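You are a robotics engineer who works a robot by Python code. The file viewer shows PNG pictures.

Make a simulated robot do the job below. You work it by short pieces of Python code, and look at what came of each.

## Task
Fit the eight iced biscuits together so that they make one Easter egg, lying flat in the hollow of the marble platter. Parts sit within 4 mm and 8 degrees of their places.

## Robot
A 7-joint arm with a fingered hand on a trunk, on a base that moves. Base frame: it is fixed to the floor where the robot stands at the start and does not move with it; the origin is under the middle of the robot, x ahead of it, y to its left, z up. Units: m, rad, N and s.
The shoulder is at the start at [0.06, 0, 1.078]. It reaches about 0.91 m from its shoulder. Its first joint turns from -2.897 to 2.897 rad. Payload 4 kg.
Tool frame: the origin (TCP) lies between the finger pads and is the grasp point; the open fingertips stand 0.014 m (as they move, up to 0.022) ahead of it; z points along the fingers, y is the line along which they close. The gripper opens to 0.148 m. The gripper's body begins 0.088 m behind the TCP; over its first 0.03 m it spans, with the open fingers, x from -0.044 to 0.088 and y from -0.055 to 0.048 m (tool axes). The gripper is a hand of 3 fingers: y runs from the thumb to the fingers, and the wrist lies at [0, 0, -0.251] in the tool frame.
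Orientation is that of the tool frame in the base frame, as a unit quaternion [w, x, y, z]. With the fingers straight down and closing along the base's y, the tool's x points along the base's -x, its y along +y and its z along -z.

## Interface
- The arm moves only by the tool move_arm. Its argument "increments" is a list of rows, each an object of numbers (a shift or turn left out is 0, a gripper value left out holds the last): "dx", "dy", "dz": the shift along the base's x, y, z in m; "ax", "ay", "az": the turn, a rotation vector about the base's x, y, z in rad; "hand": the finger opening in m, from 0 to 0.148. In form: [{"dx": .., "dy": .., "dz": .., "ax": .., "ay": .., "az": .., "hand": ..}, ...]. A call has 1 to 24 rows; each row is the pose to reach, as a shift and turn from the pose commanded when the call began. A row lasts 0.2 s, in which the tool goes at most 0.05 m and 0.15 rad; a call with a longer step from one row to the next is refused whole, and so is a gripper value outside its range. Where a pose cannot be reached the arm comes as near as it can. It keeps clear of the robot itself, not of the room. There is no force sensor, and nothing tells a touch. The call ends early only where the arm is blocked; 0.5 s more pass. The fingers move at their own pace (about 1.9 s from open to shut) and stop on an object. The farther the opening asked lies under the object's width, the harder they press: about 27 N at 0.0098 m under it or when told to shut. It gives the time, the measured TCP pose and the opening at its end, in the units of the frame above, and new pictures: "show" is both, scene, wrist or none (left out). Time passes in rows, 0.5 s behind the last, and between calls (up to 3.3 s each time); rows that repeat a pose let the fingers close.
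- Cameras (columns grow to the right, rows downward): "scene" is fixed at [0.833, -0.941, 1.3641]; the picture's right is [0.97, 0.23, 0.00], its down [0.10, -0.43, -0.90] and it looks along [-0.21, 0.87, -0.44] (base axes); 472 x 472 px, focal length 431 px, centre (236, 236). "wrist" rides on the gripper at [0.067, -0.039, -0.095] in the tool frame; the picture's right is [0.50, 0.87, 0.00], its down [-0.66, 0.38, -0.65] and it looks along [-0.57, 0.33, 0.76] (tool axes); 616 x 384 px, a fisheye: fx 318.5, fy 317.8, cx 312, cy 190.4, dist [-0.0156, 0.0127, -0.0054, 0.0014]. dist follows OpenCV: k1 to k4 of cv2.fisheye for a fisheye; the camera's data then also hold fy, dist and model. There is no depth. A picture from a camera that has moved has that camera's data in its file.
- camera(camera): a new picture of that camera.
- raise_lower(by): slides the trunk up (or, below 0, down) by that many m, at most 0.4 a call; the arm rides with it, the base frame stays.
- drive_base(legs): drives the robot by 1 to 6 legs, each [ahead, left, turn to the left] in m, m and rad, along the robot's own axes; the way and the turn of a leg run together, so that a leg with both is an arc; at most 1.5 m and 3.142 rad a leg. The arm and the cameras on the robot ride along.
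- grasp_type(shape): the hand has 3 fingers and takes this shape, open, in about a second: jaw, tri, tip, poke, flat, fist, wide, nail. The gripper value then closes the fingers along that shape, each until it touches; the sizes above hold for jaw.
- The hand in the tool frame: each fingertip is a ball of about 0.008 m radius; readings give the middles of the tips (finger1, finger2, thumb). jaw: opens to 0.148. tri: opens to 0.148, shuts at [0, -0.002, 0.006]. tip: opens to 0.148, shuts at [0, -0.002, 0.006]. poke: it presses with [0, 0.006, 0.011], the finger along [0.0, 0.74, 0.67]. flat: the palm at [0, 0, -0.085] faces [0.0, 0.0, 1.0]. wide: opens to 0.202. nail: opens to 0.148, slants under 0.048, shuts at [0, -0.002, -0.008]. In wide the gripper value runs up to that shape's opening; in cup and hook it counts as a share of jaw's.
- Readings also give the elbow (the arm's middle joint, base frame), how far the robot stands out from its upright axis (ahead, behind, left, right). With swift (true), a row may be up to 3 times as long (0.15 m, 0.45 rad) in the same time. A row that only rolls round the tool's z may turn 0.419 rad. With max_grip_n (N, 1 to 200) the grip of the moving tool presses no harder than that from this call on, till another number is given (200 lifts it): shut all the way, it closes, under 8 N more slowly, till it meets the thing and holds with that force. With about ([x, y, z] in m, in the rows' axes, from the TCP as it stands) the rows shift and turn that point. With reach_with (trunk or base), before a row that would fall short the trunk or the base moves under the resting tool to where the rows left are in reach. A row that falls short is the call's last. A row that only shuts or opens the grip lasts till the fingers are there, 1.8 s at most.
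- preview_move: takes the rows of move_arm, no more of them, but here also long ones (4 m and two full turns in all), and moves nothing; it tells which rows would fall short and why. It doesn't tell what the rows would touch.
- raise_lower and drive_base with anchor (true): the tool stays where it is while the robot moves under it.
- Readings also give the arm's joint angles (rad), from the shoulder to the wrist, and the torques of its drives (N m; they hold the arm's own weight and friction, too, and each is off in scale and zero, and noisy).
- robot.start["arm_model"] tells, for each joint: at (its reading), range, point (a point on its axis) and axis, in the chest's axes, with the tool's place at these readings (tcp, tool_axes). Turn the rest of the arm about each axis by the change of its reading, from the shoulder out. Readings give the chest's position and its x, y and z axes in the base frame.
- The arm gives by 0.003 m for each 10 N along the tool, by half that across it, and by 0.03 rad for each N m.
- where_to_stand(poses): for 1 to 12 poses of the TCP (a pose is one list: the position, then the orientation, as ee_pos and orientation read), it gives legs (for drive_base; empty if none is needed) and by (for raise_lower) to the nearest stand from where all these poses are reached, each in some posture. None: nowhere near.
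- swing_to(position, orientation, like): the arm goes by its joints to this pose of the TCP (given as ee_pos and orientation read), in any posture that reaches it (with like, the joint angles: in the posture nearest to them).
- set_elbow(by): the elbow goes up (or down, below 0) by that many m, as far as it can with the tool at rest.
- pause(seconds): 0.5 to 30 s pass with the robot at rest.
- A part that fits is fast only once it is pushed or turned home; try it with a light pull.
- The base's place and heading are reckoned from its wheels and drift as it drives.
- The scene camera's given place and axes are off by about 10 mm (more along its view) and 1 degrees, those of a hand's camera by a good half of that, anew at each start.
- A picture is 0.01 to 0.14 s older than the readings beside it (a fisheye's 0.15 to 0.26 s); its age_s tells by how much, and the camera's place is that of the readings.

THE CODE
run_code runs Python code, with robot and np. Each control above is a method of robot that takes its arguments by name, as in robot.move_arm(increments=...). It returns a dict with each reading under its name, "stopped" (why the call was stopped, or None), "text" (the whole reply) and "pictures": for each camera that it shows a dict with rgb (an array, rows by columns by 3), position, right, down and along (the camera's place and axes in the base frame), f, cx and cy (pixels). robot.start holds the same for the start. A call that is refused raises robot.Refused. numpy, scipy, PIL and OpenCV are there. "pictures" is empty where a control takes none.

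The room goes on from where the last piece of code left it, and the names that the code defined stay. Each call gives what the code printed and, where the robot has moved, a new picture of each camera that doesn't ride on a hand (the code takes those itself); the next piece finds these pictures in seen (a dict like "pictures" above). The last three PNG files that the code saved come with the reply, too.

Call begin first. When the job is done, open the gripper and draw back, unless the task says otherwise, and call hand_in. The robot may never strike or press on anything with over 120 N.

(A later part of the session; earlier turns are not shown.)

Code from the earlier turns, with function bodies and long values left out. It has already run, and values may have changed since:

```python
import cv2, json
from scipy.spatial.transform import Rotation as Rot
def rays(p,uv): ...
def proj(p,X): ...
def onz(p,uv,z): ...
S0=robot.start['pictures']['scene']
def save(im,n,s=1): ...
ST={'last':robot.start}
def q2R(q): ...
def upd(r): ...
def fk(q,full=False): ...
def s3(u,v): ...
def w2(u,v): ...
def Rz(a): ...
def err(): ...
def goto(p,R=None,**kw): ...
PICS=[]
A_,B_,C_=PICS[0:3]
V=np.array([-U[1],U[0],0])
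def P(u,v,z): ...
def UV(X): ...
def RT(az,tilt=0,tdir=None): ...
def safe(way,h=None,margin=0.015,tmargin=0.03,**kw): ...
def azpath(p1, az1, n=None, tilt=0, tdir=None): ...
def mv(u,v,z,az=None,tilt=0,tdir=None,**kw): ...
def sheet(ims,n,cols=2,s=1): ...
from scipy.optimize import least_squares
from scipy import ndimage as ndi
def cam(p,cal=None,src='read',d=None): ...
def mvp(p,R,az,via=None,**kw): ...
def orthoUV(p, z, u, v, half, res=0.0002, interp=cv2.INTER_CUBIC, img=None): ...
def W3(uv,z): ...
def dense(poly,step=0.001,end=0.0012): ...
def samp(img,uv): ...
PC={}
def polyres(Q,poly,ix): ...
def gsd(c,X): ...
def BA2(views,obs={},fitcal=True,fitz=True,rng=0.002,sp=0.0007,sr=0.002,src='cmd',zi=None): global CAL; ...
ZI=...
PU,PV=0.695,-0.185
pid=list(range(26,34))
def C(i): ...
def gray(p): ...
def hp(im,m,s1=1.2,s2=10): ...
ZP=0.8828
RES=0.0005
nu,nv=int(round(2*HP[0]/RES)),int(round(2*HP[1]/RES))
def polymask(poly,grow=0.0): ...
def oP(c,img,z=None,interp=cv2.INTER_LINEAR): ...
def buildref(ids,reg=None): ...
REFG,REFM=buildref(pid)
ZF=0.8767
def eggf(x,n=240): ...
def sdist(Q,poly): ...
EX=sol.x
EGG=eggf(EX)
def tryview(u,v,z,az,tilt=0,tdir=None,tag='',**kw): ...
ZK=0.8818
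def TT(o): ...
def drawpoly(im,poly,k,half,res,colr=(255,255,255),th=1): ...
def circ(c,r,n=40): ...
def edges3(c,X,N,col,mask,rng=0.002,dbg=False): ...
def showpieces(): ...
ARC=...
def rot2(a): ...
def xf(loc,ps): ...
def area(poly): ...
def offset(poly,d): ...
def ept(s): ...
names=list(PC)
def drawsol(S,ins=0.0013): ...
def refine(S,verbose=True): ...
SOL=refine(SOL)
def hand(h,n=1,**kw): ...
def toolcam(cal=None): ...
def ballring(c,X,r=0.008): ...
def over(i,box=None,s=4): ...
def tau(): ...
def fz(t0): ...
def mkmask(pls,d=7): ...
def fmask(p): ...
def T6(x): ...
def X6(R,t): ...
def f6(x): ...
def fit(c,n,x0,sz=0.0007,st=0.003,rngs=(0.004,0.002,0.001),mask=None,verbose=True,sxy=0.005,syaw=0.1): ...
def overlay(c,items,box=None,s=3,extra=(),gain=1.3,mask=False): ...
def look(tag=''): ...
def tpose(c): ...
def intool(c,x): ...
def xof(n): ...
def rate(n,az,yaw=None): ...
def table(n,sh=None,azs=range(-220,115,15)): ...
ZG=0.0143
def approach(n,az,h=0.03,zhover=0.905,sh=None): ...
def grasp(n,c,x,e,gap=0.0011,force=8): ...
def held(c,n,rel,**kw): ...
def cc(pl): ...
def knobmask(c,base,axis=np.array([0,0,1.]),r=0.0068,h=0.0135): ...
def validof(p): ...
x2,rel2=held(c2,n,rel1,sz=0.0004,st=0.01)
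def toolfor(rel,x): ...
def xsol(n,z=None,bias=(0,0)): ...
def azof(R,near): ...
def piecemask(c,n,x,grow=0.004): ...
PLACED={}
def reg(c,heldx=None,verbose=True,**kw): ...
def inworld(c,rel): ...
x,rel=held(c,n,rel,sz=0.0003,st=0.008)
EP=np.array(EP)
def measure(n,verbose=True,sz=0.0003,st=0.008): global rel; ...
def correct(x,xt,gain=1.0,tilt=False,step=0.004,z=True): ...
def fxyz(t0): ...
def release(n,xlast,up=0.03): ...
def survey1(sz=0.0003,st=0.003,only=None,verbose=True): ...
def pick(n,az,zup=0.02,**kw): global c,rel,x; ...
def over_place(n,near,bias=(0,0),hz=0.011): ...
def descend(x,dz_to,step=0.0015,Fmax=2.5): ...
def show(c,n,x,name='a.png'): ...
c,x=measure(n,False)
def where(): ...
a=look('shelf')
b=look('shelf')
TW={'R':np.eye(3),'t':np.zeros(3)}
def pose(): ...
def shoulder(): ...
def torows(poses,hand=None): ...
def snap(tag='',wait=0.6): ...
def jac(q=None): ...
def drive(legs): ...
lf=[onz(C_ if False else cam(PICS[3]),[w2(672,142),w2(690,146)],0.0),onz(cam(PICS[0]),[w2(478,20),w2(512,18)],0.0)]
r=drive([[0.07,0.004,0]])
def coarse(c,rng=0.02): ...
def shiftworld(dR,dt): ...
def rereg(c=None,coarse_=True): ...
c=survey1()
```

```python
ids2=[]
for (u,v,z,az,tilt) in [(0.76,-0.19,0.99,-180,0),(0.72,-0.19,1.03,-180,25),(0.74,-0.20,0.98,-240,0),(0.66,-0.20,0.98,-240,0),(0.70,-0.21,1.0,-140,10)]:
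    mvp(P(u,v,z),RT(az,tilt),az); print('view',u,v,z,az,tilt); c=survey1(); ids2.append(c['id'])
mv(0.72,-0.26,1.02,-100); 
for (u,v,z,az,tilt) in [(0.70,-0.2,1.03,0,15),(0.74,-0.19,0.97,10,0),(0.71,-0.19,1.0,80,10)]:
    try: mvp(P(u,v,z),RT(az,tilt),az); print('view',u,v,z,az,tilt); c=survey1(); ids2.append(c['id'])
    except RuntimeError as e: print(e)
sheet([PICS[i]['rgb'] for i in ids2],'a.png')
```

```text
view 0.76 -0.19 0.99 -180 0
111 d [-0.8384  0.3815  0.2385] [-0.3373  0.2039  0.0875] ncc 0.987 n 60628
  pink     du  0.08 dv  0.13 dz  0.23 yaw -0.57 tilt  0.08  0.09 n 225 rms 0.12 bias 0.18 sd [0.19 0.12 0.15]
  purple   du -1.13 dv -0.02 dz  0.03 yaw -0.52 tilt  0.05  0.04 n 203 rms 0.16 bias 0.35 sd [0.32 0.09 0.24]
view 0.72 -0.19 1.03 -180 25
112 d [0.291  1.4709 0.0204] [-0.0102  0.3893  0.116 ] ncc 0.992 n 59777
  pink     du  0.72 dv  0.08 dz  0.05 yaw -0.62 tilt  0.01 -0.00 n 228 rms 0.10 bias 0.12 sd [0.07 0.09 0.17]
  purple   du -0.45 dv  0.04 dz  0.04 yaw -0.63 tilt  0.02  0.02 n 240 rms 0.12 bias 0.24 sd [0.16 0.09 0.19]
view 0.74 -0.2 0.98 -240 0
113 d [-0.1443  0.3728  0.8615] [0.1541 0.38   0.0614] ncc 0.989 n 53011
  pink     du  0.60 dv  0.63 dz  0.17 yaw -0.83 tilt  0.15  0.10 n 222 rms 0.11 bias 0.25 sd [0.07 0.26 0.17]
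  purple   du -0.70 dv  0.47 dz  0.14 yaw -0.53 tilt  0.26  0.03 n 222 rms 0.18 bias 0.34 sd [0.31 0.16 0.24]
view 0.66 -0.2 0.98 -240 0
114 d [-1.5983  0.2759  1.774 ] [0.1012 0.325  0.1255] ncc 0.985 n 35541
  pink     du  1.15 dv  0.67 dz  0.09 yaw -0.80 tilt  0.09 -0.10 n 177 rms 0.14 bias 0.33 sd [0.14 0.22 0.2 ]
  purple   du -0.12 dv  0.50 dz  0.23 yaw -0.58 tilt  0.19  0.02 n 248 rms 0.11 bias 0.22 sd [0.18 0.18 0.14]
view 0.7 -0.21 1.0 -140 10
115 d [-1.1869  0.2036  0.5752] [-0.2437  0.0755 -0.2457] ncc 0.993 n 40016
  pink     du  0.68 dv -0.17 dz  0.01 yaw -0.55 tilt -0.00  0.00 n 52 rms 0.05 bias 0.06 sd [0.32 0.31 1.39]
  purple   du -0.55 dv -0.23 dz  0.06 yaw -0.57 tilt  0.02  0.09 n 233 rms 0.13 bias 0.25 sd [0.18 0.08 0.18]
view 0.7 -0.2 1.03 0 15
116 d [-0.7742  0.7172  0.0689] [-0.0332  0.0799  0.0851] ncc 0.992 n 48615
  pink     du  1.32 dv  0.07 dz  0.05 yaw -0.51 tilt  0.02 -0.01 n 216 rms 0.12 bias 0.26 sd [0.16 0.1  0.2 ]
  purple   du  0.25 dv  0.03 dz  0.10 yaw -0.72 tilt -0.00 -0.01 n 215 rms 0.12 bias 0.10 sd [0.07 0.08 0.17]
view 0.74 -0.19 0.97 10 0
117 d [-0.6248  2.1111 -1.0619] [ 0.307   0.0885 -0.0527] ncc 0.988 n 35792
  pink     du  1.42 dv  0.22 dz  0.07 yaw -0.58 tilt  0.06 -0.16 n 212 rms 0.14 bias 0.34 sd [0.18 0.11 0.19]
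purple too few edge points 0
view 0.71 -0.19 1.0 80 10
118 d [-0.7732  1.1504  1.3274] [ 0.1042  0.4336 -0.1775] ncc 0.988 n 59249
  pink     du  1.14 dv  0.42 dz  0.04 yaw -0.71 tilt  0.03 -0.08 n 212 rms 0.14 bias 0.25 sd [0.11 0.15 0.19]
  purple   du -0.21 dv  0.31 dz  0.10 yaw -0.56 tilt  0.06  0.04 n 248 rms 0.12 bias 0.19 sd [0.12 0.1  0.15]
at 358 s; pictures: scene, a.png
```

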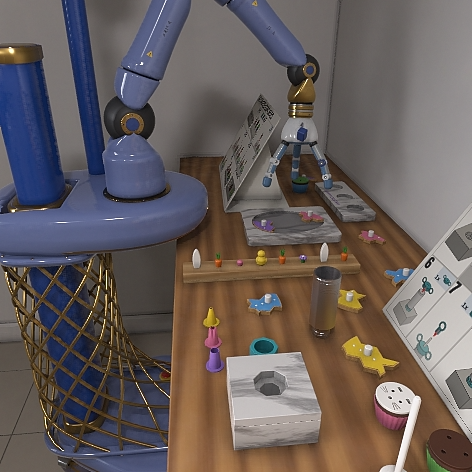

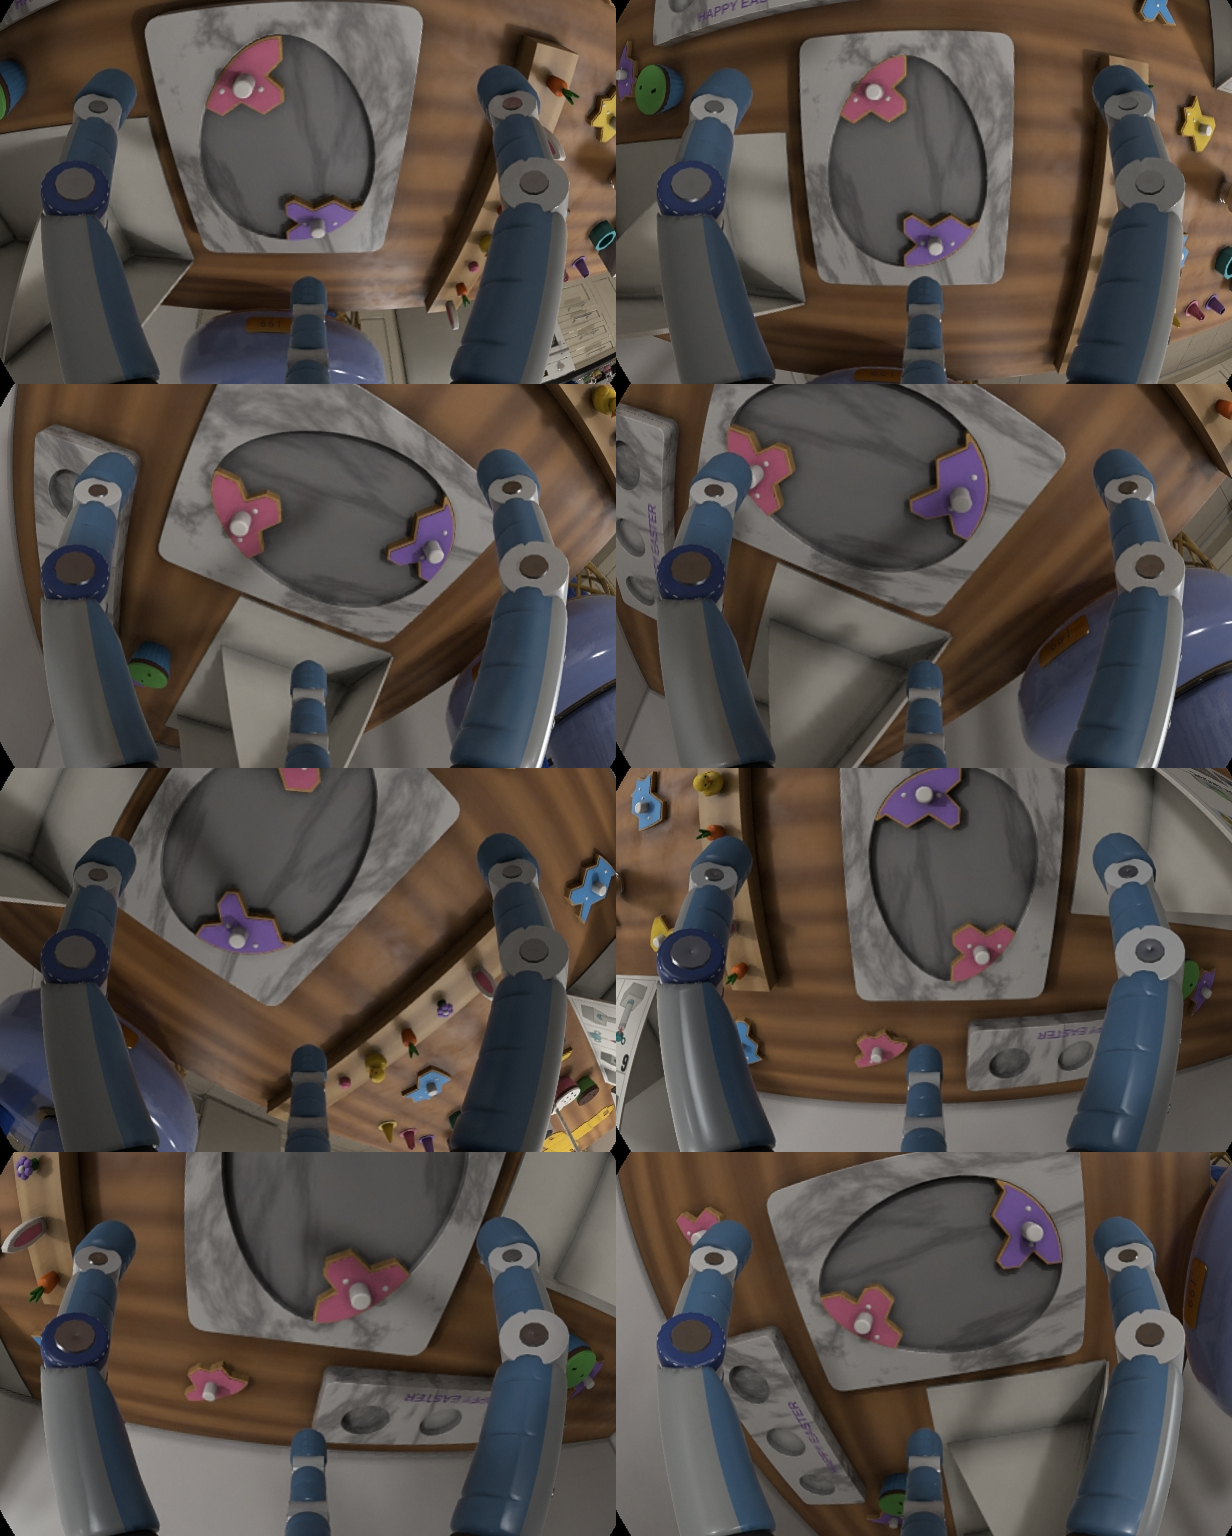

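```python
def multifit(n,ids,x0,free_scale=True,others=(),zprior=0.003,verbose=True):
    pc=PC[n]; pts,ns,ix=dense(pc['loc'],0.0007); x=np.r_[x0[:4],0,0,0.0,1.0]
    for rng in (0.002,0.001):
        R,t=T6(x); E=[]
        for i in ids:
            c=C(i); mk=fmask(c)|knobmask(c,t)
            for o in others: mk=mk|knobmask(c,T6(o)[1])
            uv,idx=edges3(c,(pts*x[7])@R[:,:2].T+t,ns@R[:,:2].T,pc['col'],mk,rng)
            if len(uv)>40: E.append((c,rays(c,uv),idx,gsd(c,t)))
        def f(x,sp=False):
            R,t=T6(x); r=[]
            for c,d,idx,g in E:
                k=((t-c['position'])@R[:,2])/(d@R[:,2]); Q=(c['position']+d*k[:,None]-t)@R[:,:2]; r.append((((Q-pts[idx]*x[7])*ns[idx]).sum(1)-x[6])/(g*0.5))
            if sp: return r
            return np.concatenate(r+[[(x[2]-x0[2])/zprior,x[4]/0.02,x[5]/0.02,x[6]/0.0003,(x[7]-1)/(0.02 if free_scale else 1e-5)]])
        s=least_squares(f,x,loss='soft_l1',x_scale=[1e-3]*3+[0.02]*3+[1e-3,0.02]); x=s.x
    if verbose: print(n,f6(x),'bias %.2f scale %.4f'%(x[6]*1e3,x[7]),'rms px',np.round([np.sqrt((a**2).mean())*0.5 for a in f(x,True)],2))
    return x
for m,cl in [('pink',71),('purple',84)]:
    x_=multifit(m,[cl,110]+ids2,PLACED[m]); print('   off',((x_[:6]-xsol(m))[:3]*1e3).round(2),np.degrees(x_[3]-SOL[m][2]))
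    fit(C(cl),m,x_[:6],sz=0.01,st=0.003,rngs=(0.001,))
multifit('pink',[12,13,14,15,16,17,23,24,25],np.r_[PC['pink']['knob'],ZI,0]); multifit('purple',[18,19,20,21,22,23,24,25],np.r_[PC['purple']['knob'],ZI,0])
for m,ii in [('pink',[57,58,59]),('purple',[72,73,74])]:
    for i in ii: fit(C(i),m,np.r_[PC[m]['knob'],ZI,0,0,0],sz=0.01,st=0.003,rngs=(0.004,0.002,0.001))
```

```text
pink u 0.7628 v -0.1493 z 0.8856 yaw -44.63 tilt 0.64 -0.34 bias 0.12 scale 0.9985 rms px [0.19 0.14 0.18 0.16 0.18 0.18 0.16 0.16 0.24 0.18]
   off [ 0.62 -0.19  1.53] -0.6033816573802897
pink pic 71 u 0.7630 v -0.1493 z 0.8862 yaw -44.63 tilt 0.64 -0.30 | n 164 rms 0.09 bias 0.05 sd [0.45 0.12 0.99 0.15 0.17 0.18]
purple u 0.6290 v -0.1981 z 0.8856 yaw -83.27 tilt 0.23 0.39 bias 0.12 scale 0.9992 rms px [0.16 0.19 0.21 0.15 0.26 0.17 0.19 0.18 0.17]
   off [0.28 0.04 1.46] -0.7075454368641535
purple pic 84 u 0.6291 v -0.1981 z 0.8856 yaw -83.38 tilt 0.24 0.37 | n 211 rms 0.09 bias 0.10 sd [0.35 0.07 0.72 0.16 0.17 0.16]
pink u 0.5153 v -0.2677 z 0.8699 yaw -0.00 tilt -0.14 0.07 bias 0.05 scale 0.9998 rms px [0.14 0.15 0.16 0.13 0.14 0.18 0.16 0.16 0.14]
purple u 0.4644 v -0.1589 z 0.8700 yaw 0.03 tilt -0.23 0.07 bias 0.09 scale 0.9999 rms px [0.14 0.19 0.15 0.17 0.21 0.15 0.13 0.15]
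pink pic 57 u 0.5161 v -0.2680 z 0.8698 yaw 0.02 tilt -0.09 -0.00 | n 135 rms 0.12 bias 0.15 sd [0.37 0.19 0.74 0.14 0.22 0.17]
pink pic 58 u 0.5158 v -0.2683 z 0.8707 yaw 0.04 tilt -0.43 -0.00 | n 118 rms 0.12 bias 0.10 sd [0.37 0.2  0.64 0.13 0.38 0.17]
pink pic 59 u 0.5146 v -0.2706 z 0.8688 yaw -0.73 tilt -0.01 -0.01 | n 71 rms 0.15 bias 0.48 sd [1.04 0.72 1.81 0.33 0.17 0.17]
purple pic 72 u 0.4654 v -0.1594 z 0.8696 yaw 0.14 tilt -0.06 0.03 | n 148 rms 0.09 bias 0.32 sd [0.1  0.35 0.59 0.17 0.18 0.17]
purple pic 73 u 0.4661 v -0.1588 z 0.8703 yaw 0.21 tilt -0.01 0.00 | n 93 rms 0.09 bias 0.16 sd [0.11 0.37 0.56 0.16 0.17 0.17]
purple pic 74 u 0.4654 v -0.1599 z 0.8699 yaw -1.09 tilt 0.00 -0.00 | n 84 rms 0.09 bias -0.05 sd [0.11 0.39 0.52 0.21 0.17 0.17]
at 358 s; pictures: none, as the robot has not moved
```

```python
ZPL=0.8856; TH=ZPL-ZF
for m,cl in [('pink',71),('purple',84)]:
    x_=multifit(m,[cl,110]+ids2,PLACED[m],free_scale=False,verbose=False); PLACED[m]=x_[:6].copy()
def fit(c,n,x0,sz=0.0007,st=0.003,rngs=(0.004,0.002,0.001),mask=None,verbose=True,sxy=0.005,syaw=0.1,b0=None,sb=0.0001):
    pc=PC[n]; pts,ns,ix=dense(pc['loc'],0.0007); b0=pc.get('b0',0.0001) if b0 is None else b0; x=np.r_[x0,b0]; x0=np.array(x0,float); m0=fmask(c) if mask is None else mask
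    for rng in rngs:
        R,t=T6(x); X=pts@R[:,:2].T+t; N=ns@R[:,:2].T
        uv,idx=edges3(c,X,N,pc['col'],m0|knobmask(c,t,R[:,2]),rng)
        if len(uv)<12:
            if verbose: print(n,'too few edge points',len(uv))
            return None
        d=rays(c,uv); g=gsd(c,t)
        def res(x):
            R,t=T6(x); k=((t-c['position'])@R[:,2])/(d@R[:,2]); Q=(c['position']+d*k[:,None]-t)@R[:,:2]
            return ((Q-pts[idx])*ns[idx]).sum(1)-x[6]
        def f(x):
            r=res(x)/(g*0.8); fs=0.7 if rng<0.0015 else 2; r=np.sign(r)*fs*np.sqrt(2*(np.sqrt(1+(r/fs)**2)-1))
            return np.r_[r,(x[:6]-x0)/np.array([sxy,sxy,sz,syaw,st,st]),(x[6]-b0)/sb]
        s=least_squares(f,x,x_scale=[1e-3]*3+[0.02]*3+[1e-3]); x=s.x
    r=res(x); sd=np.sqrt(np.diag(np.linalg.inv(s.jac.T@s.jac)))
    ST['fit']=dict(uv=uv,x=x,sd=sd,r=r,idx=idx)
    if verbose: print(n,'pic',c['id'],f6(x),'| n %d rms %.2f bias %.2f sd'%(len(uv),r.std()*1e3,x[6]*1e3),np.round(np.r_[sd[:3]*1e3,np.degrees(sd[3:6])],2))
    return x[:6]
for m,ii,r0 in [('pink',[61,62,63,64,67,69,70],rel2),('purple',[76,77,78,80,82,83],rel)]:
    for i in ii:
        c_=C(i); x0=inworld(c_,r0); x0[4:]=0
        x_=fit(c_,m,x0,sz=0.01,st=0.01,rngs=(0.002,0.001,0.001),sb=0.00005); print('      in tool',(intool(c_,x_)[1]*1e3).round(2),'off',((x_-xsol(m))[:3]*1e3).round(2))
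```

```text
pink pic 61 u 0.7642 v -0.1490 z 0.8965 yaw -45.31 tilt -0.18 -0.06 | n 83 rms 0.06 bias 0.10 sd [0.33 0.09 0.53 0.25 0.28 0.47]
      in tool [-0.18  1.3  14.47] off [ 2.01  0.15 10.91]
pink pic 62 u 0.7606 v -0.1509 z 0.8958 yaw -44.30 tilt -0.22 -0.01 | n 83 rms 0.07 bias 0.10 sd [0.33 0.09 0.53 0.25 0.28 0.47]
      in tool [-0.2   1.31 14.5 ] off [-1.6  -1.76 10.17]
pink pic 63 u 0.7607 v -0.1514 z 0.8859 yaw -43.92 tilt -0.11 0.09 | n 83 rms 0.07 bias 0.10 sd [0.33 0.09 0.52 0.25 0.27 0.48]
      in tool [-0.15  1.22 13.53] off [-1.43 -2.32  0.28]
pink pic 64 u 0.7596 v -0.1523 z 0.8859 yaw -43.75 tilt -0.37 -0.03 | n 83 rms 0.07 bias 0.11 sd [0.33 0.09 0.53 0.25 0.28 0.48]
      in tool [-0.18  1.38 14.36] off [-2.61 -3.16  0.33]
pink pic 67 u 0.7625 v -0.1491 z 0.8866 yaw -44.17 tilt -0.55 0.15 | n 83 rms 0.08 bias 0.11 sd [0.33 0.09 0.53 0.25 0.28 0.48]
      in tool [-0.01  1.43 14.28] off [0.37 0.02 1.02]
pink pic 69 u 0.7633 v -0.1491 z 0.8867 yaw -44.49 tilt -0.80 0.29 | n 84 rms 0.08 bias 0.10 sd [0.33 0.09 0.52 0.26 0.27 0.48]
      in tool [-0.03  1.6  13.72] off [ 1.1  -0.03  1.09]
pink pic 70 u 0.7630 v -0.1492 z 0.8859 yaw -44.62 tilt -0.16 0.01 | n 83 rms 0.08 bias 0.10 sd [0.33 0.09 0.53 0.26 0.27 0.48]
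      in tool [-0.13  1.62 13.9 ] off [ 0.86 -0.08  0.35]
purple pic 76 u 0.6305 v -0.1961 z 0.8948 yaw -82.44 tilt -0.06 -0.30 | n 110 rms 0.10 bias 0.12 sd [0.2  0.08 0.3  0.27 0.45 0.27]
      in tool [-0.67 -0.37 14.79] off [1.72 1.98 9.23]
purple pic 77 u 0.6317 v -0.1962 z 0.8947 yaw -83.00 tilt -0.04 -0.29 | n 109 rms 0.10 bias 0.12 sd [0.2  0.08 0.31 0.27 0.45 0.29]
      in tool [-0.64 -0.38 14.7 ] off [2.96 1.96 9.07]
purple pic 78 u 0.6320 v -0.1973 z 0.8858 yaw -82.65 tilt 0.19 0.44 | n 106 rms 0.10 bias 0.13 sd [0.2  0.08 0.31 0.27 0.45 0.38]
      in tool [-0.67 -0.31 14.6 ] off [3.27 0.85 0.23]
purple pic 80 u 0.6300 v -0.1978 z 0.8852 yaw -82.83 tilt 0.22 0.52 | n 110 rms 0.12 bias 0.13 sd [0.2  0.08 0.3  0.27 0.45 0.29]
      in tool [-0.67 -0.28 14.53] off [ 1.22  0.27 -0.38]
purple pic 82 u 0.6291 v -0.1980 z 0.8858 yaw -83.24 tilt 0.29 -0.36 | n 107 rms 0.12 bias 0.12 sd [0.2  0.09 0.31 0.27 0.45 0.31]
      in tool [-0.63 -0.26 14.54] off [0.38 0.17 0.22]
purple pic 83 u 0.6291 v -0.1980 z 0.8853 yaw -83.51 tilt 0.24 0.35 | n 111 rms 0.11 bias 0.13 sd [0.2  0.08 0.3  0.27 0.44 0.28]
      in tool [-0.64 -0.12 14.21] off [ 0.39  0.16 -0.28]
at 358 s; pictures: none, as the robot has not moved
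```

```python
def arcpts(n,step=0.003):
    loc=PC[n]['loc']; a=loc[ARC[n]]
    # smooth the traced chords into a curve
    l=np.r_[0,np.cumsum(np.linalg.norm(np.diff(a,axis=0),axis=1))]
    pts,ns,ix=dense(loc,step,0.0005); return pts[np.isin(ix,ARC[n][:-1])]
for m in PLACED:
    x_=PLACED[m]; q=xf(arcpts(m,0.006),x_[[0,1,3]]); print(m,(-sdist(q,EGG)*1e3).round(1))
# top view of what lies there
def topview(ids,z=None,res=0.0002,hf=(0.105,0.08),gain=1.35):
    z=ZPL-0.0008 if z is None else z
    num=0;den=0
    for i in ids:
        c_=C(i); w=np.minimum(ndi.distance_transform_edt(orthoUV(c_,z,*EX[:2],hf,res,cv2.INTER_LINEAR,validof(PICS[i]))>0.99)/50,1)+1e-9
        num=num+orthoUV(c_,z,*EX[:2],hf,res).astype(float)*w[...,None]; den=den+w[...,None]
    return np.clip(num/den*gain,0,255).astype(np.uint8)
im=topview([111,112,113,116,118]); 
for q in EGG[::3]: cv2.circle(im,(int(round((EX[1]+0.08-q[1])/0.0002-.5)),int(round((EX[0]+0.105-q[0])/0.0002-.5))),1,(255,0,0),-1)
for m in names:
    ps=PLACED[m][[0,1,3]] if m in PLACED else SOL[m]
    drawpoly(im,xf(offset(PC[m]['loc'],0.0017),ps),EX[:2],(0.105,0.08),0.0002,(0,255,0) if m in PLACED else (0,0,255))
save(im,'a.png',1.4)
```

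```text
pink [2.3 2.3 2.3 2.3 2.3 2.1 2.1 2.2 1.9 1.9 1.8 1.8 1.7 1.6 1.7]
purple [2.9 2.7 2.7 2.6 2.6 2.8 2.5 2.5 2.7 2.4 2.4 2.3 2.3 2.5 2. ]
at 358 s; pictures: a.png
```

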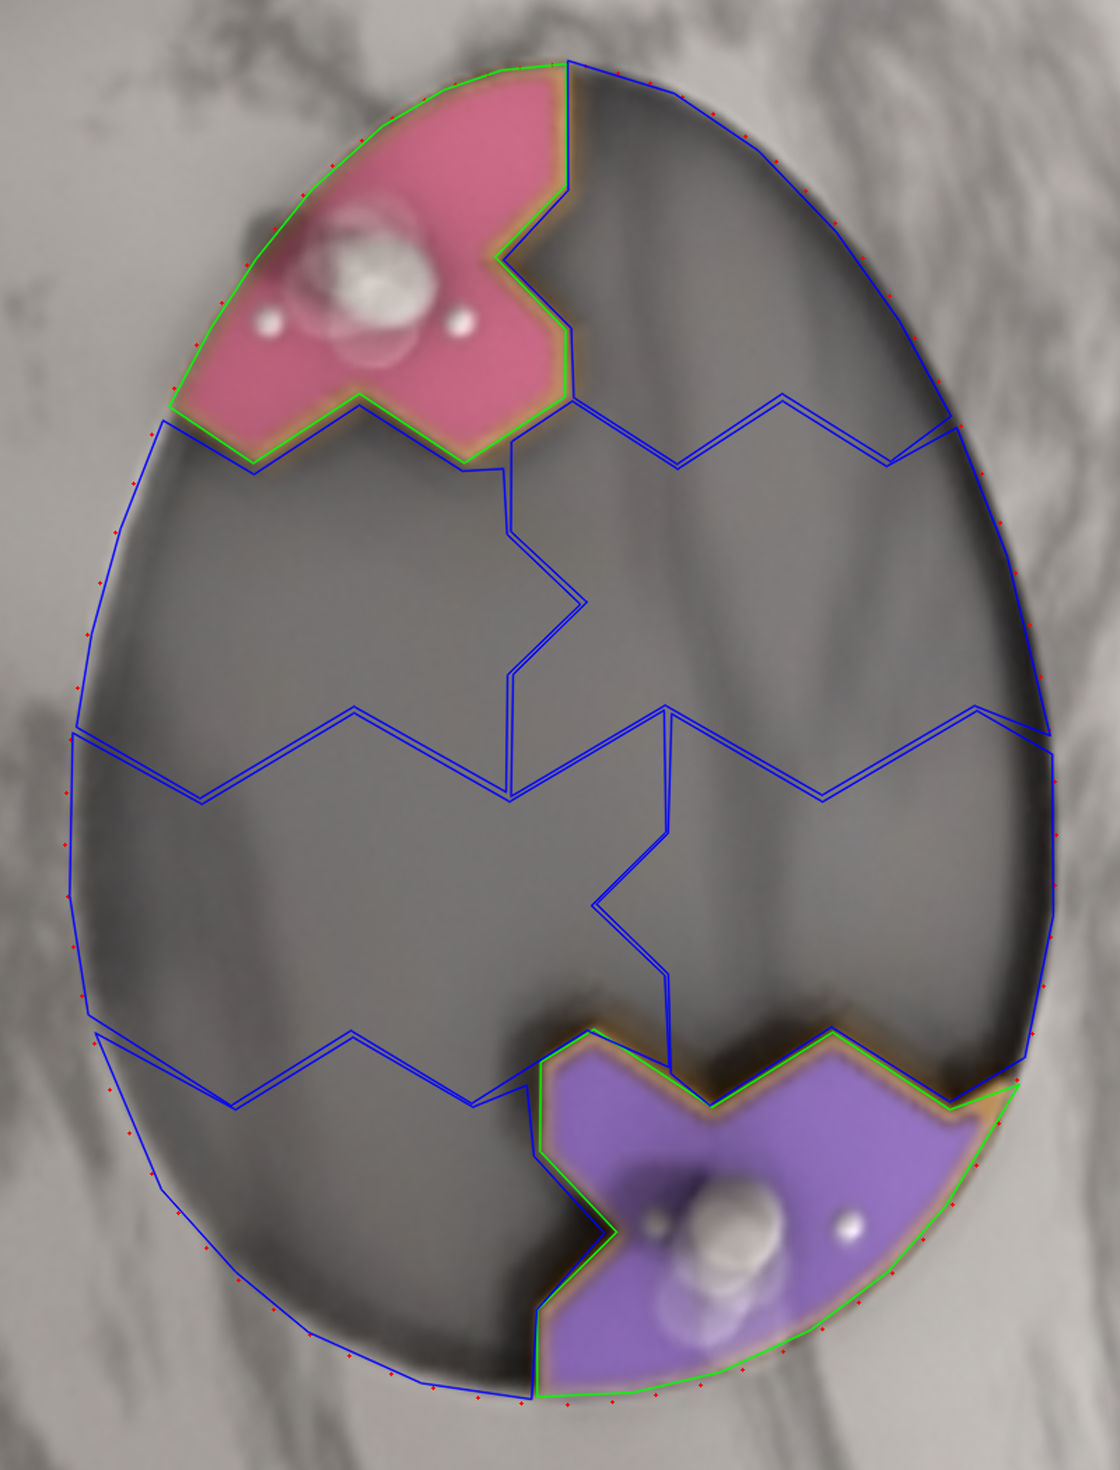

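```python
def lineedge(p0,p1,nrm,ids):
    out=[]
    for i in ids:
        c_=C(i); pts=np.linspace(p0,p1,40); s=np.linspace(-0.004,0.004,81); X=W3(pts[:,None]+np.array(nrm)*s[None,:,None],ZP); uv=proj(c_,X)
        r=c_['position']-W3(pts,ZP); face=(r*W3(np.array(nrm,float),0)).sum(1)/r[:,2]
        im=c_['rgb'].astype(np.float32); pr=samp(im[...,2]/(im.sum(2)+10),uv); ok=(samp(validof(PICS[i]),uv).min(1)>0.99)&(face<-0.1)
        g=ndi.gaussian_filter1d(pr,4,axis=1,order=1); k=g[:,5:-5].argmin(1)+5; out+=list((pts+np.array(nrm)*s[k][:,None])[ok])
    return np.array(out)
allp=pid+[47,48]+ids2
Ls={}
for nm,p0,p1,nr in [('right',(0.6,-0.2655),(0.8,-0.2645),(0,-1)),('left',(0.6,-0.081),(0.8,-0.080),(0,1)),('far',(0.8158,-0.25),(0.8152,-0.10),(1,0)),('near',(0.5812,-0.25),(0.5806,-0.10),(-1,0))]:
    e=lineedge(p0,p1,nr,allp)
    if nr[0]==0: a=np.polyfit(e[:,0]-0.698,e[:,1],1); print(nm,len(e),'angle',a[0],'at',a[1])
    else: a=np.polyfit(e[:,1]+0.173,e[:,0],1); print(nm,len(e),'angle',-a[0],'at',a[1])
    Ls[nm]=a
sel=(EP[:,2]<0.25)
for fixrot in [False,True]:
    sol=least_squares(lambda x:np.r_[sdist(EP[sel,:2],eggf(x))/0.0002,(x[2]-0.0035)/(0.00005 if fixrot else 1)],EX,loss='linear',x_scale=[1e-3,1e-3,1e-2,1e-3,1e-3,1e-2,1e-2])
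    print(sol.x.round(5).tolist(),'rms',sol.fun.std()*0.2)
    for m in PLACED:
        q=xf(arcpts(m,0.006),PLACED[m][[0,1,3]]); print(m,(-sdist(q,eggf(sol.x))*1e3).round(1))
```

```text
right 490 angle 0.006265329731334003 at -0.26553569401053345
left 578 angle 0.005741766101909495 at -0.0801675266161347
far 462 angle 0.004267032557629086 at 0.8160413183991637
near 446 angle 0.008340533571550311 at 0.5806159038885561
[0.69814, -0.17324, 0.00616, 0.09563, 0.06975, 0.16513, 0.00304] rms 0.22903078685154965
pink [1.5 1.5 1.5 1.5 1.5 1.4 1.4 1.6 1.3 1.3 1.3 1.3 1.4 1.4 1.6]
purple [2.9 2.8 2.8 2.6 2.6 2.9 2.6 2.5 2.8 2.4 2.4 2.4 2.4 2.5 2. ]
[0.69815, -0.17322, 0.00354, 0.09563, 0.06977, 0.16628, 0.00272] rms 0.23352257041989388
pink [1.4 1.4 1.4 1.4 1.4 1.3 1.3 1.5 1.2 1.2 1.3 1.3 1.3 1.4 1.6]
purple [2.9 2.8 2.8 2.6 2.6 2.9 2.5 2.5 2.8 2.4 2.4 2.3 2.3 2.5 2. ]
at 358 s; pictures: none, as the robot has not moved
```

```python
sel=(EP[:,3]>=105)&(EP[:,3]<235)
sol=least_squares(lambda x:sdist(EP[sel,:2],eggf(np.r_[0.6983,-0.17285,0.006,x]))/0.0002,EX[3:],loss='soft_l1',x_scale=[1e-3,1e-3,1e-2,1e-2])
EX=np.r_[0.6983,-0.17285,0.006,sol.x]; EGG=eggf(EX); print(EX.round(5).tolist(),sol.fun.std()*0.2)
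for m in PLACED:
    q=xf(arcpts(m,0.006),PLACED[m][[0,1,3]]); print(m,(-sdist(q,EGG)*1e3).round(1))
SOL=refine(SOL)
def report():
    for m,x_ in PLACED.items(): print('  %-8s du %5.2f dv %5.2f yaw %5.2f'%(m,*((x_-xsol(m))[:2]*1e3),(np.degrees(x_[3]-SOL[m][2])+180)%360-180))
report()
def remodel(n,ids,rng=0.0015):
    pc=PC[n]; pc['poly']=xf(pc['loc'],pc['pose']); pc['knob']=pc['pose'][:2].copy()
    x=multifit(n,ids,np.r_[pc['pose'][:2],ZI,pc['pose'][2]])
    return x
ims=[]; n='pink2'; k=PC[n]['pose']; idn=[]
mv(0.80,-0.25,1.0,60)
for az,du,dv in [(80,-0.005,0.01),(0,-0.005,0),(-85,-0.005,-0.01)]:
    mv(k[0]+du,k[1]+dv,0.955,az,margin=0.008); c=look(n); idn.append(c['id']); ims.append(c['rgb']); fit(c,n,xof(n),sz=0.01)
remodel(n,idn+[43,44,48])
```

```text
[0.6983, -0.17285, 0.006, 0.09566, 0.07019, 0.167, 0.00356] 0.22511516840413692
pink [2.2 2.1 2.1 2.1 2.1 1.9 1.9 2.1 1.7 1.7 1.7 1.7 1.7 1.7 1.8]
purple [2.8 2.6 2.6 2.4 2.5 2.7 2.4 2.4 2.6 2.3 2.3 2.3 2.3 2.5 2. ]
icing-wall gap, icing-icing gap [2.5167 4.0974] rms 0.2679283466823992
pink [2.36 2.59 2.81] {'blue': np.float64(4.12), 'blue2': np.float64(4.07), 'pink2': np.float64(4.26)}
purple [2.42 2.6  2.82] {'yellow': np.float64(4.14), 'yellow2': np.float64(4.1), 'purple2': np.float64(4.36)}
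blue [2.38 2.44 2.48] {'pink': np.float64(4.11), 'yellow2': np.float64(4.15), 'blue2': np.float64(4.05)}
yellow [2.1  2.31 2.46] {'purple': np.float64(4.14), 'yellow2': np.float64(3.8), 'blue2': np.float64(4.14)}
yellow2 [2.34 2.47 2.58] {'purple': np.float64(3.97), 'blue': np.float64(4.15), 'yellow': np.float64(3.89), 'blue2': np.float64(3.86), 'purple2': np.float64(4.2)}
blue2 [2.33 2.54 2.63] {'pink': np.float64(4.07), 'blue': np.float64(4.06), 'yellow': np.float64(4.13), 'yellow2': np.float64(3.86), 'pink2': np.float64(4.1)}
pink2 [2.16 2.54 2.7 ] {'pink': np.float64(4.16), 'blue2': np.float64(4.15)}
purple2 [2.23 2.56 3.09] {'purple': np.float64(4.21), 'yellow2': np.float64(4.06)}
  pink     du  0.66 dv  0.14 yaw -0.36
  purple   du  0.29 dv -0.39 yaw -0.32
pink2 pic 119 u 0.8927 v -0.2524 z 0.8685 yaw -0.16 tilt 0.01 -0.06 | n 225 rms 0.12 bias 0.10 sd [0.11 0.3  0.78 0.13 0.17 0.17]
pink2 pic 120 u 0.8925 v -0.2529 z 0.8684 yaw -0.05 tilt 0.04 -0.02 | n 225 rms 0.13 bias 0.11 sd [0.38 0.06 0.8  0.14 0.16 0.17]
pink2 pic 121 u 0.8922 v -0.2537 z 0.8683 yaw -0.13 tilt 0.01 0.05 | n 225 rms 0.11 bias 0.02 sd [0.07 0.3  0.78 0.12 0.17 0.16]
pink2 u 0.8920 v -0.2530 z 0.8700 yaw -0.08 tilt 0.40 -0.56 bias 0.01 scale 0.9946 rms px [0.67 0.32 0.28 0.45 0.51 0.79]
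at 368 s; pictures: scene
```

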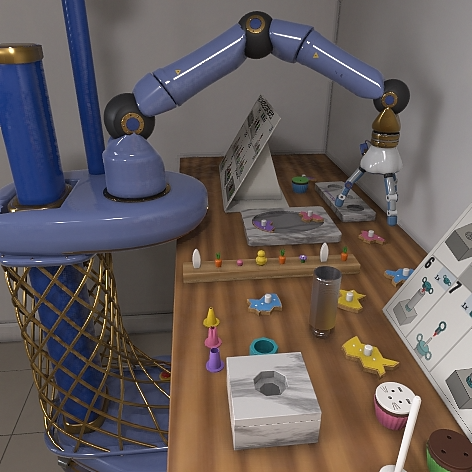

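```python
def remodel(n,ids,its=2):
    pc=PC[n]; pc['poly']=xf(pc['loc'],pc['pose']); pc['knob']=pc['pose'][:2].copy(); old=pc['poly'].copy()
    keep={i:PICS[i]['d'].copy() for i in ids}
    for it in range(its): BA2({n:ids},{},fitcal=False,fitz=False,rng=0.002 if it==0 else 0.0012,sp=0.0008,sr=0.003)
    pc['ds']={i:PICS[i]['d'].copy() for i in ids}
    for i in ids: PICS[i]['d']=keep[i]
    # bring the new outline onto the old one (rigid), so that the knob stays put in the biscuit's frame
    pts,ns,ix=dense(pc['poly'],0.001)
    s=least_squares(lambda x:polyres(xf(pts-pc['knob'],np.r_[pc['knob']+x[:2],x[2]]),old,ix)/0.0002,np.zeros(3),loss='soft_l1',x_scale=[1e-3,1e-3,0.02])
    new=xf(pc['poly']-pc['knob'],s.x); pc['loc']=new@rot2(pc['pose'][2]); print('shift',s.x*[1e3,1e3,57.3],'area ratio',area(pc['loc'])/area(old)); pc['b0']=0.0
def scalecheck():
    DP={}
    for n in names:
        pts,ns,ix=dense(PC[n]['loc'],0.002,0.003); DP[n]=(pts,ns,np.isin(ix,ARC[n][:-1]))
    def f(x):
        Pp={n:xf(PC[n]['loc']*x[26+i],x[3*i:3*i+3]) for i,n in enumerate(names)}; r=[]; b=x[34:42]
        for i,n in enumerate(names):
            Q=xf(DP[n][0]*x[26+i],x[3*i:3*i+3]); ia=DP[n][2]
            dw=-sdist(Q[ia],EGG); dd=np.array([sdist(Q[~ia],Pp[m]) if m!=n else np.full((~ia).sum(),9) for m in names])
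            r+=[(dw+b[i]-x[24])/0.0003,(dd.min(0)+b[i]+b[dd.argmin(0)]-x[25])/0.0003]
        return np.concatenate(r+[(x[26:34]-1)/0.004,b/0.0001])
    s=least_squares(f,np.r_[np.concatenate([SOL[n] for n in names]),0.0025,0.0041,np.ones(8),np.zeros(8)],loss='soft_l1',x_scale=[1e-3,1e-3,0.03]*8+[1e-3]*2+[0.02]*8+[1e-3]*8,max_nfev=15)
    print('W,G',s.x[24:26]*1e3,{n:(round(s.x[26+i],4),round(s.x[34+i]*1e3,2)) for i,n in enumerate(names)})
    return s.x
remodel('pink2',idn+[43,44,46,47,48,116,117])
sx=scalecheck()
for i in idn: fit(C(i),n,xof(n),sz=0.01)
```

```text
z 0.86989 cal [ 0.4238  2.1259 -1.4972] [ 0.0334  0.8565 -0.0379] rms px [0.19 0.19 0.18 0.12 0.18 0.24 0.21 0.17 0.19 0.27] d rms [0.697  0.7878 0.4465] [0.0594 0.1612 0.0912]
z 0.86989 cal [ 0.4238  2.1259 -1.4972] [ 0.0334  0.8565 -0.0379] rms px [0.19 0.2  0.18 0.14 0.16 0.23 0.15 0.13 0.18 0.25] d rms [0.6884 0.7868 0.4509] [0.0594 0.1591 0.0944]
shift [-0.1955  0.3364  0.0326] area ratio 1.0017209288879094
W,G [3.173  3.7508] {'pink': (np.float64(0.9984), np.float64(-0.17)), 'purple': (np.float64(0.9953), np.float64(-0.38)), 'blue': (np.float64(0.9939), np.float64(0.03)), 'yellow': (np.float64(1.0013), np.float64(0.4)), 'yellow2': (np.float64(0.997), np.float64(0.15)), 'blue2': (np.float64(0.998), np.float64(0.18)), 'pink2': (np.float64(0.9992), np.float64(-0.03)), 'purple2': (np.float64(1.0023), np.float64(-0.17))}
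pink2 pic 119 u 0.8926 v -0.2527 z 0.8693 yaw -0.16 tilt 0.02 -0.03 | n 224 rms 0.11 bias 0.01 sd [0.11 0.3  0.77 0.13 0.17 0.17]
pink2 pic 120 u 0.8922 v -0.2529 z 0.8691 yaw -0.07 tilt 0.02 -0.01 | n 224 rms 0.11 bias 0.02 sd [0.37 0.06 0.79 0.14 0.16 0.17]
pink2 pic 121 u 0.8922 v -0.2535 z 0.8690 yaw -0.13 tilt -0.00 0.03 | n 224 rms 0.10 bias -0.07 sd [0.07 0.29 0.78 0.12 0.17 0.16]
at 368 s; pictures: none, as the robot has not moved
```

```python
from scipy.optimize import minimize
GC,WC=0.0031,0.0019
def room(n,ps,detail=False):
    pts,ns,ix=dense(PC[n]['loc'],0.002,0.002); Q=xf(pts,ps); out={'wall':-sdist(Q[np.isin(ix,ARC[n][:-1])],EGG)-WC}
    for m,y in PLACED.items():
        if m!=n: out[m]=sdist(Q,xf(PC[m]['loc'],y[[0,1,3]]))-GC
    if detail: return {k:round(float(np.sort(v)[:3].mean())*1e3,2) for k,v in out.items() if v.min()<0.006}
    return np.concatenate(list(out.values()))
def entry(n,lim=0.0025):
    s0=SOL[n]
    def f(y):
        r=room(n,s0+y*[1e-3,1e-3,0.02])*1e3; return 0.15*np.log(np.exp(-(r-r.min())/0.15).sum())-r.min()+0.01*(y@y)+max(0,np.hypot(y[0],y[1])-lim*1e3)**2
    y=minimize(f,np.zeros(3),method='Nelder-Mead',options=dict(initial_simplex=np.vstack([np.zeros(3),np.eye(3)*0.5]),xatol=0.02,fatol=0.002)).x
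    ps=s0+y*[1e-3,1e-3,0.02]; print('entry off %.2f %.2f yaw %.2f'%(y[0],y[1],np.degrees(y[2]*0.02)),room(n,ps,True)); return ps
def xat(ps,dz): return np.array([ps[0],ps[1],ZPL+dz,ps[2],0,0])
def grasp(n,c,x,e,gap=0.0016,force=8):
    p,R=ST['cmd']; p=p+R@np.array([e[0],e[1],0])*0.7; p[2]-=(e[2]-ZG-gap)
    t0=tau(); goto(p); print('z',round(p[2],4),'F %.1f'%fz(t0))
    r=hand(0.0,3,max_grip_n=force); c=look('grasp'); print('width',ST['last']['grip_width'],(np.array(ST['last']['fingertips'])*1000).round(1).tolist())
    x=fit(c,n,x*[1,1,1,1,0,0],sz=0.0008,st=0.004); print('in tool',intool(c,x)[1]*1000)
    return c,x
def approach(n,az,h=0.03,zhover=0.905,margin=0.012):
    ps=PC[n]['pose']
    mv(ps[0],ps[1],zhover,az,h=h,tmargin=0.01,step=0.015,margin=margin)
    c=look('hover'); x=fit(c,n,xof(n),rngs=(0.005,0.003,0.0015,0.001),sz=0.001); e=intool(c,x)[1]; print('in tool',e*1000)
    p,R=ST['cmd']; p=p+R@np.array([e[0],e[1],0]); p[2]-=e[2]-ZG-0.005
    goto(p,step=0.008)
    c=look('hover'); x=fit(c,n,x*[1,1,1,1,0,0],sz=0.0008); e=intool(c,x)[1]; print('in tool',e*1000,'err',*err())
    return c,x,e
def pick(n,az,zup=0.02,**kw):
    global rel,x,c
    c0,x,e=approach(n,az,**kw)
    if np.hypot(e[0],e[1])>0.0025 or abs(e[2]-0.0193)>0.002: raise RuntimeError('not centred')
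    c1,x1=grasp(n,c0,x,e); rel1=intool(c1,x1)
    if not 0.006<ST['last']['grip_width']<0.014: raise RuntimeError('grip width')
    p=ST['cmd'][0].copy(); goto(p+[0,0,zup],step=0.006)
    c=look('lift'); x,rel=held(c,n,rel1,sz=0.0008,st=0.01)
    sheet([overlay(c1,[(n,x1,(0,255,0))],(180,30,440,260),3,mask=True),overlay(c,[(n,x,(0,255,0))],(180,30,440,260),3)],'a.png',2)
hand(0.03,2); n='pink2'
pick(n,-85)
EN=entry(n)
```

```text
pink2 pic 122 u 0.8920 v -0.2529 z 0.8699 yaw -0.26 tilt -0.01 0.03 | n 131 rms 0.10 bias 0.00 sd [0.06 0.28 0.48 0.13 0.17 0.16]
in tool [-0.6849  0.1965 35.1184]
pink2 pic 123 u 0.8918 v -0.2526 z 0.8698 yaw -0.24 tilt -0.05 0.01 | n 129 rms 0.12 bias -0.05 sd [0.06 0.27 0.4  0.11 0.17 0.15]
in tool [ 0.5513  0.4443 19.0844] err [-0.3912  1.6235 -0.7441] [ 0.2325 -0.2535  0.0268]
z 0.886 F 0.4
width 0.0093 [[11.9, 7.1, 4.6], [-9.2, 5.8, 6.6], [0.3, -10.7, 4.5]]
pink2 pic 124 u 0.8927 v -0.2524 z 0.8703 yaw 1.56 tilt -0.07 -0.03 | n 109 rms 0.18 bias -0.05 sd [0.07 0.28 0.44 0.12 0.22 0.21]
in tool [ 1.5759  0.6631 15.681 ]
pink2 pic 125 u 0.8927 v -0.2520 z 0.8900 yaw 1.58 tilt -0.33 -0.21 | n 109 rms 0.17 bias -0.08 sd [0.07 0.33 0.54 0.15 0.48 0.39]
   in tool [ 1.5792  0.6275 15.7283] moved [ 0.0033 -0.0356  0.0473] [-0.2555 -0.1556 -0.0103]
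entry off -2.20 -1.22 yaw -2.44 {'wall': 1.03, 'pink': 0.94}
at 379 s; pictures: scene, a.png
```

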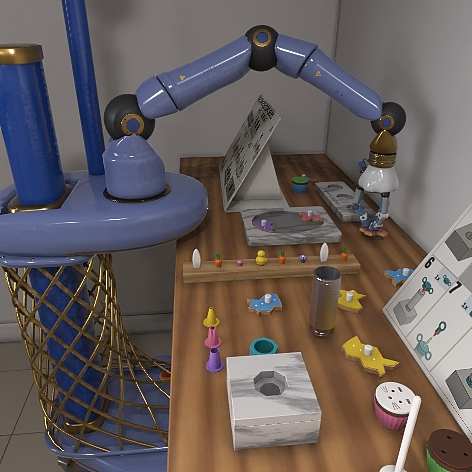

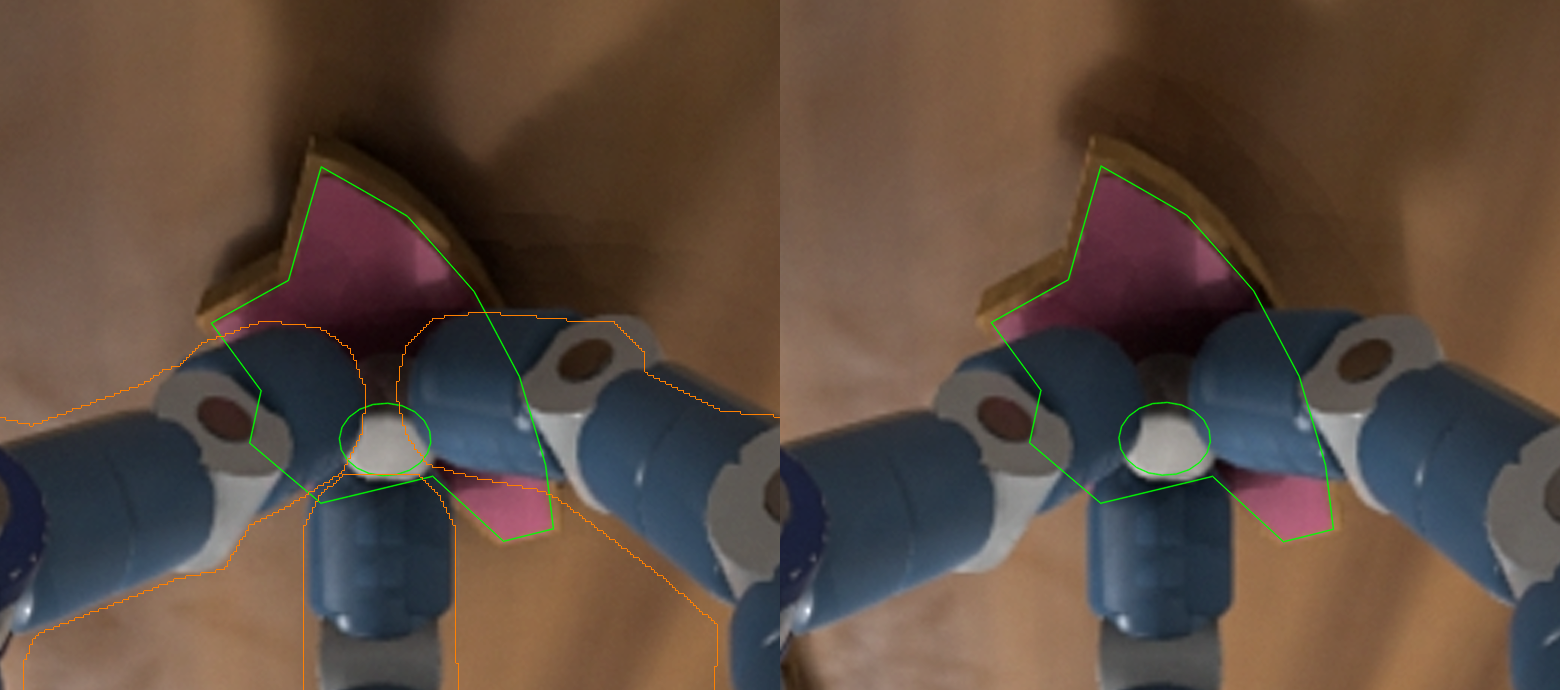

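```python
def measure(n,verbose=False,sz=0.001,st=0.01,ref=None):
    global rel
    c=look('place'); c=reg(c,(n,inworld(c,rel)),verbose=verbose); x0=inworld(c,rel); x0[4:]*=0.7
    mk=fmask(c)
    x=fit(c,n,x0,sz=sz,st=st,rngs=(0.0015,0.001,0.001),verbose=False,mask=mk); r=intool(c,x); rel=r; f=ST['fit']
    print('  off du %5.2f dv %5.2f dz %5.2f yaw %5.2f tilt %5.2f %5.2f'%(*((x-xsol(n))[:3]*1000),(np.degrees(x[3]-SOL[n][2])+180)%360-180,*np.degrees(x[4:6])),'| tool',(r[1]*1000).round(1),'n',len(f['uv']),'rms %.2f'%(f['r'].std()*1e3),room(n,x[[0,1,3]],True))
    return c,x
def carry(n,ps,near,via=(),hz=0.017):
    pt,Rt=toolfor(rel,xat(ps,0.045)); az=azof(Rt,near)
    for (u,v,z,a) in via: mv(u,v,z,a,h=0.012,step=0.025,astep=0.08,margin=0.012)
    safe(azpath(pt,az)[:-1]+[(pt,Rt)],h=0.012,step=0.025,astep=0.08); ST['az']=az
    pt,Rt=toolfor(rel,xat(ps,hz)); goto(pt,Rt,step=0.01)
    return measure(n,True)
def insert(n,ps,x,levels=(0.0145,0.0125,0.0108,0.0092,0.0075,0.0058,0.004,0.0012),Fmax=2.8,gain=0.9):
    t0=None
    for dz in levels:
        if x[2]-ZPL<dz+0.0005: continue
        xt=xat(ps,dz); xt[[0,1]]=x[[0,1]]+gain*(xt[[0,1]]-x[[0,1]])
        correct(x,xt,step=0.002); F=0 if t0 is None else fz(t0)
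        if dz>0.009: t0=tau() if t0 is None else (t0+tau())/2
        elif t0 is None: t0=tau()
        print('%4.1f F %4.1f'%(dz*1e3,F),end=''); c,x=measure(n)
        if F>Fmax or max(abs(np.degrees(x[4:6])))>2.5 or x[2]-ZPL>dz+0.0016: print('BLOCKED'); return c,x,False
    return c,x,True
p=ST['cmd'][0].copy(); p[2]=0.945; goto(p,step=0.02)
c,x=carry(n,EN,-161,via=[(0.82,-0.23,0.945,-100)])
c,x,ok=insert(n,EN,x); show(c,n,x)
```

```text
126 d [-1.8384  0.5037  0.5023] [-0.2234 -0.0467  0.2755] ncc 0.804 n 35016
  off du -3.63 dv -0.21 dz 17.47 yaw -2.13 tilt -0.82 -0.15 | tool [ 1.7  0.6 15.8] n 111 rms 0.16 {'wall': 2.84, 'pink': -0.87}
14.5 F  0.0  off du -1.20 dv -0.96 dz 13.33 yaw -2.57 tilt -0.97 -0.23 | tool [ 1.7  0.7 15.9] n 112 rms 0.15 {'wall': 0.25, 'pink': 1.43}
12.5 F -1.5  off du -2.20 dv -0.76 dz 12.85 yaw -2.57 tilt -1.12 -0.29 | tool [ 1.6  0.7 16. ] n 107 rms 0.14 {'wall': 1.24, 'pink': 0.64}
10.8 F  0.1  off du -2.41 dv -1.20 dz 10.44 yaw -3.02 tilt -0.74 -0.52 | tool [ 1.3  0.8 16.4] n 105 rms 0.15 {'wall': 1.08, 'pink': 0.94}
 9.2 F -0.0  off du -2.34 dv -1.11 dz  9.09 yaw -2.56 tilt -0.82 -0.50 | tool [ 1.3  0.8 16.5] n 107 rms 0.15 {'wall': 1.17, 'pink': 0.8}
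 7.5 F -0.0  off du -2.23 dv -1.02 dz  7.88 yaw -2.08 tilt -0.79 -0.58 | tool [ 1.4  0.8 16.4] n 110 rms 0.15 {'wall': 1.24, 'pink': 0.68}
 5.8 F -0.2  off du -2.65 dv -1.68 dz  5.62 yaw -2.60 tilt -0.69 -0.55 | tool [ 1.4  0.8 16.3] n 105 rms 0.15 {'wall': 1.07, 'pink': 1.01}
 4.0 F  0.6  off du -2.48 dv -1.39 dz  3.92 yaw -2.59 tilt -0.68 -0.56 | tool [ 1.4  0.8 16.3] n 107 rms 0.14 {'wall': 1.13, 'pink': 0.91}
 1.2 F -0.2  off du -1.71 dv -1.16 dz  1.84 yaw -2.54 tilt -0.67 -0.53 | tool [ 1.4  0.8 16.3] n 109 rms 0.13 {'wall': 0.63, 'pink': 1.26}
at 396 s; pictures: scene, a.png
```

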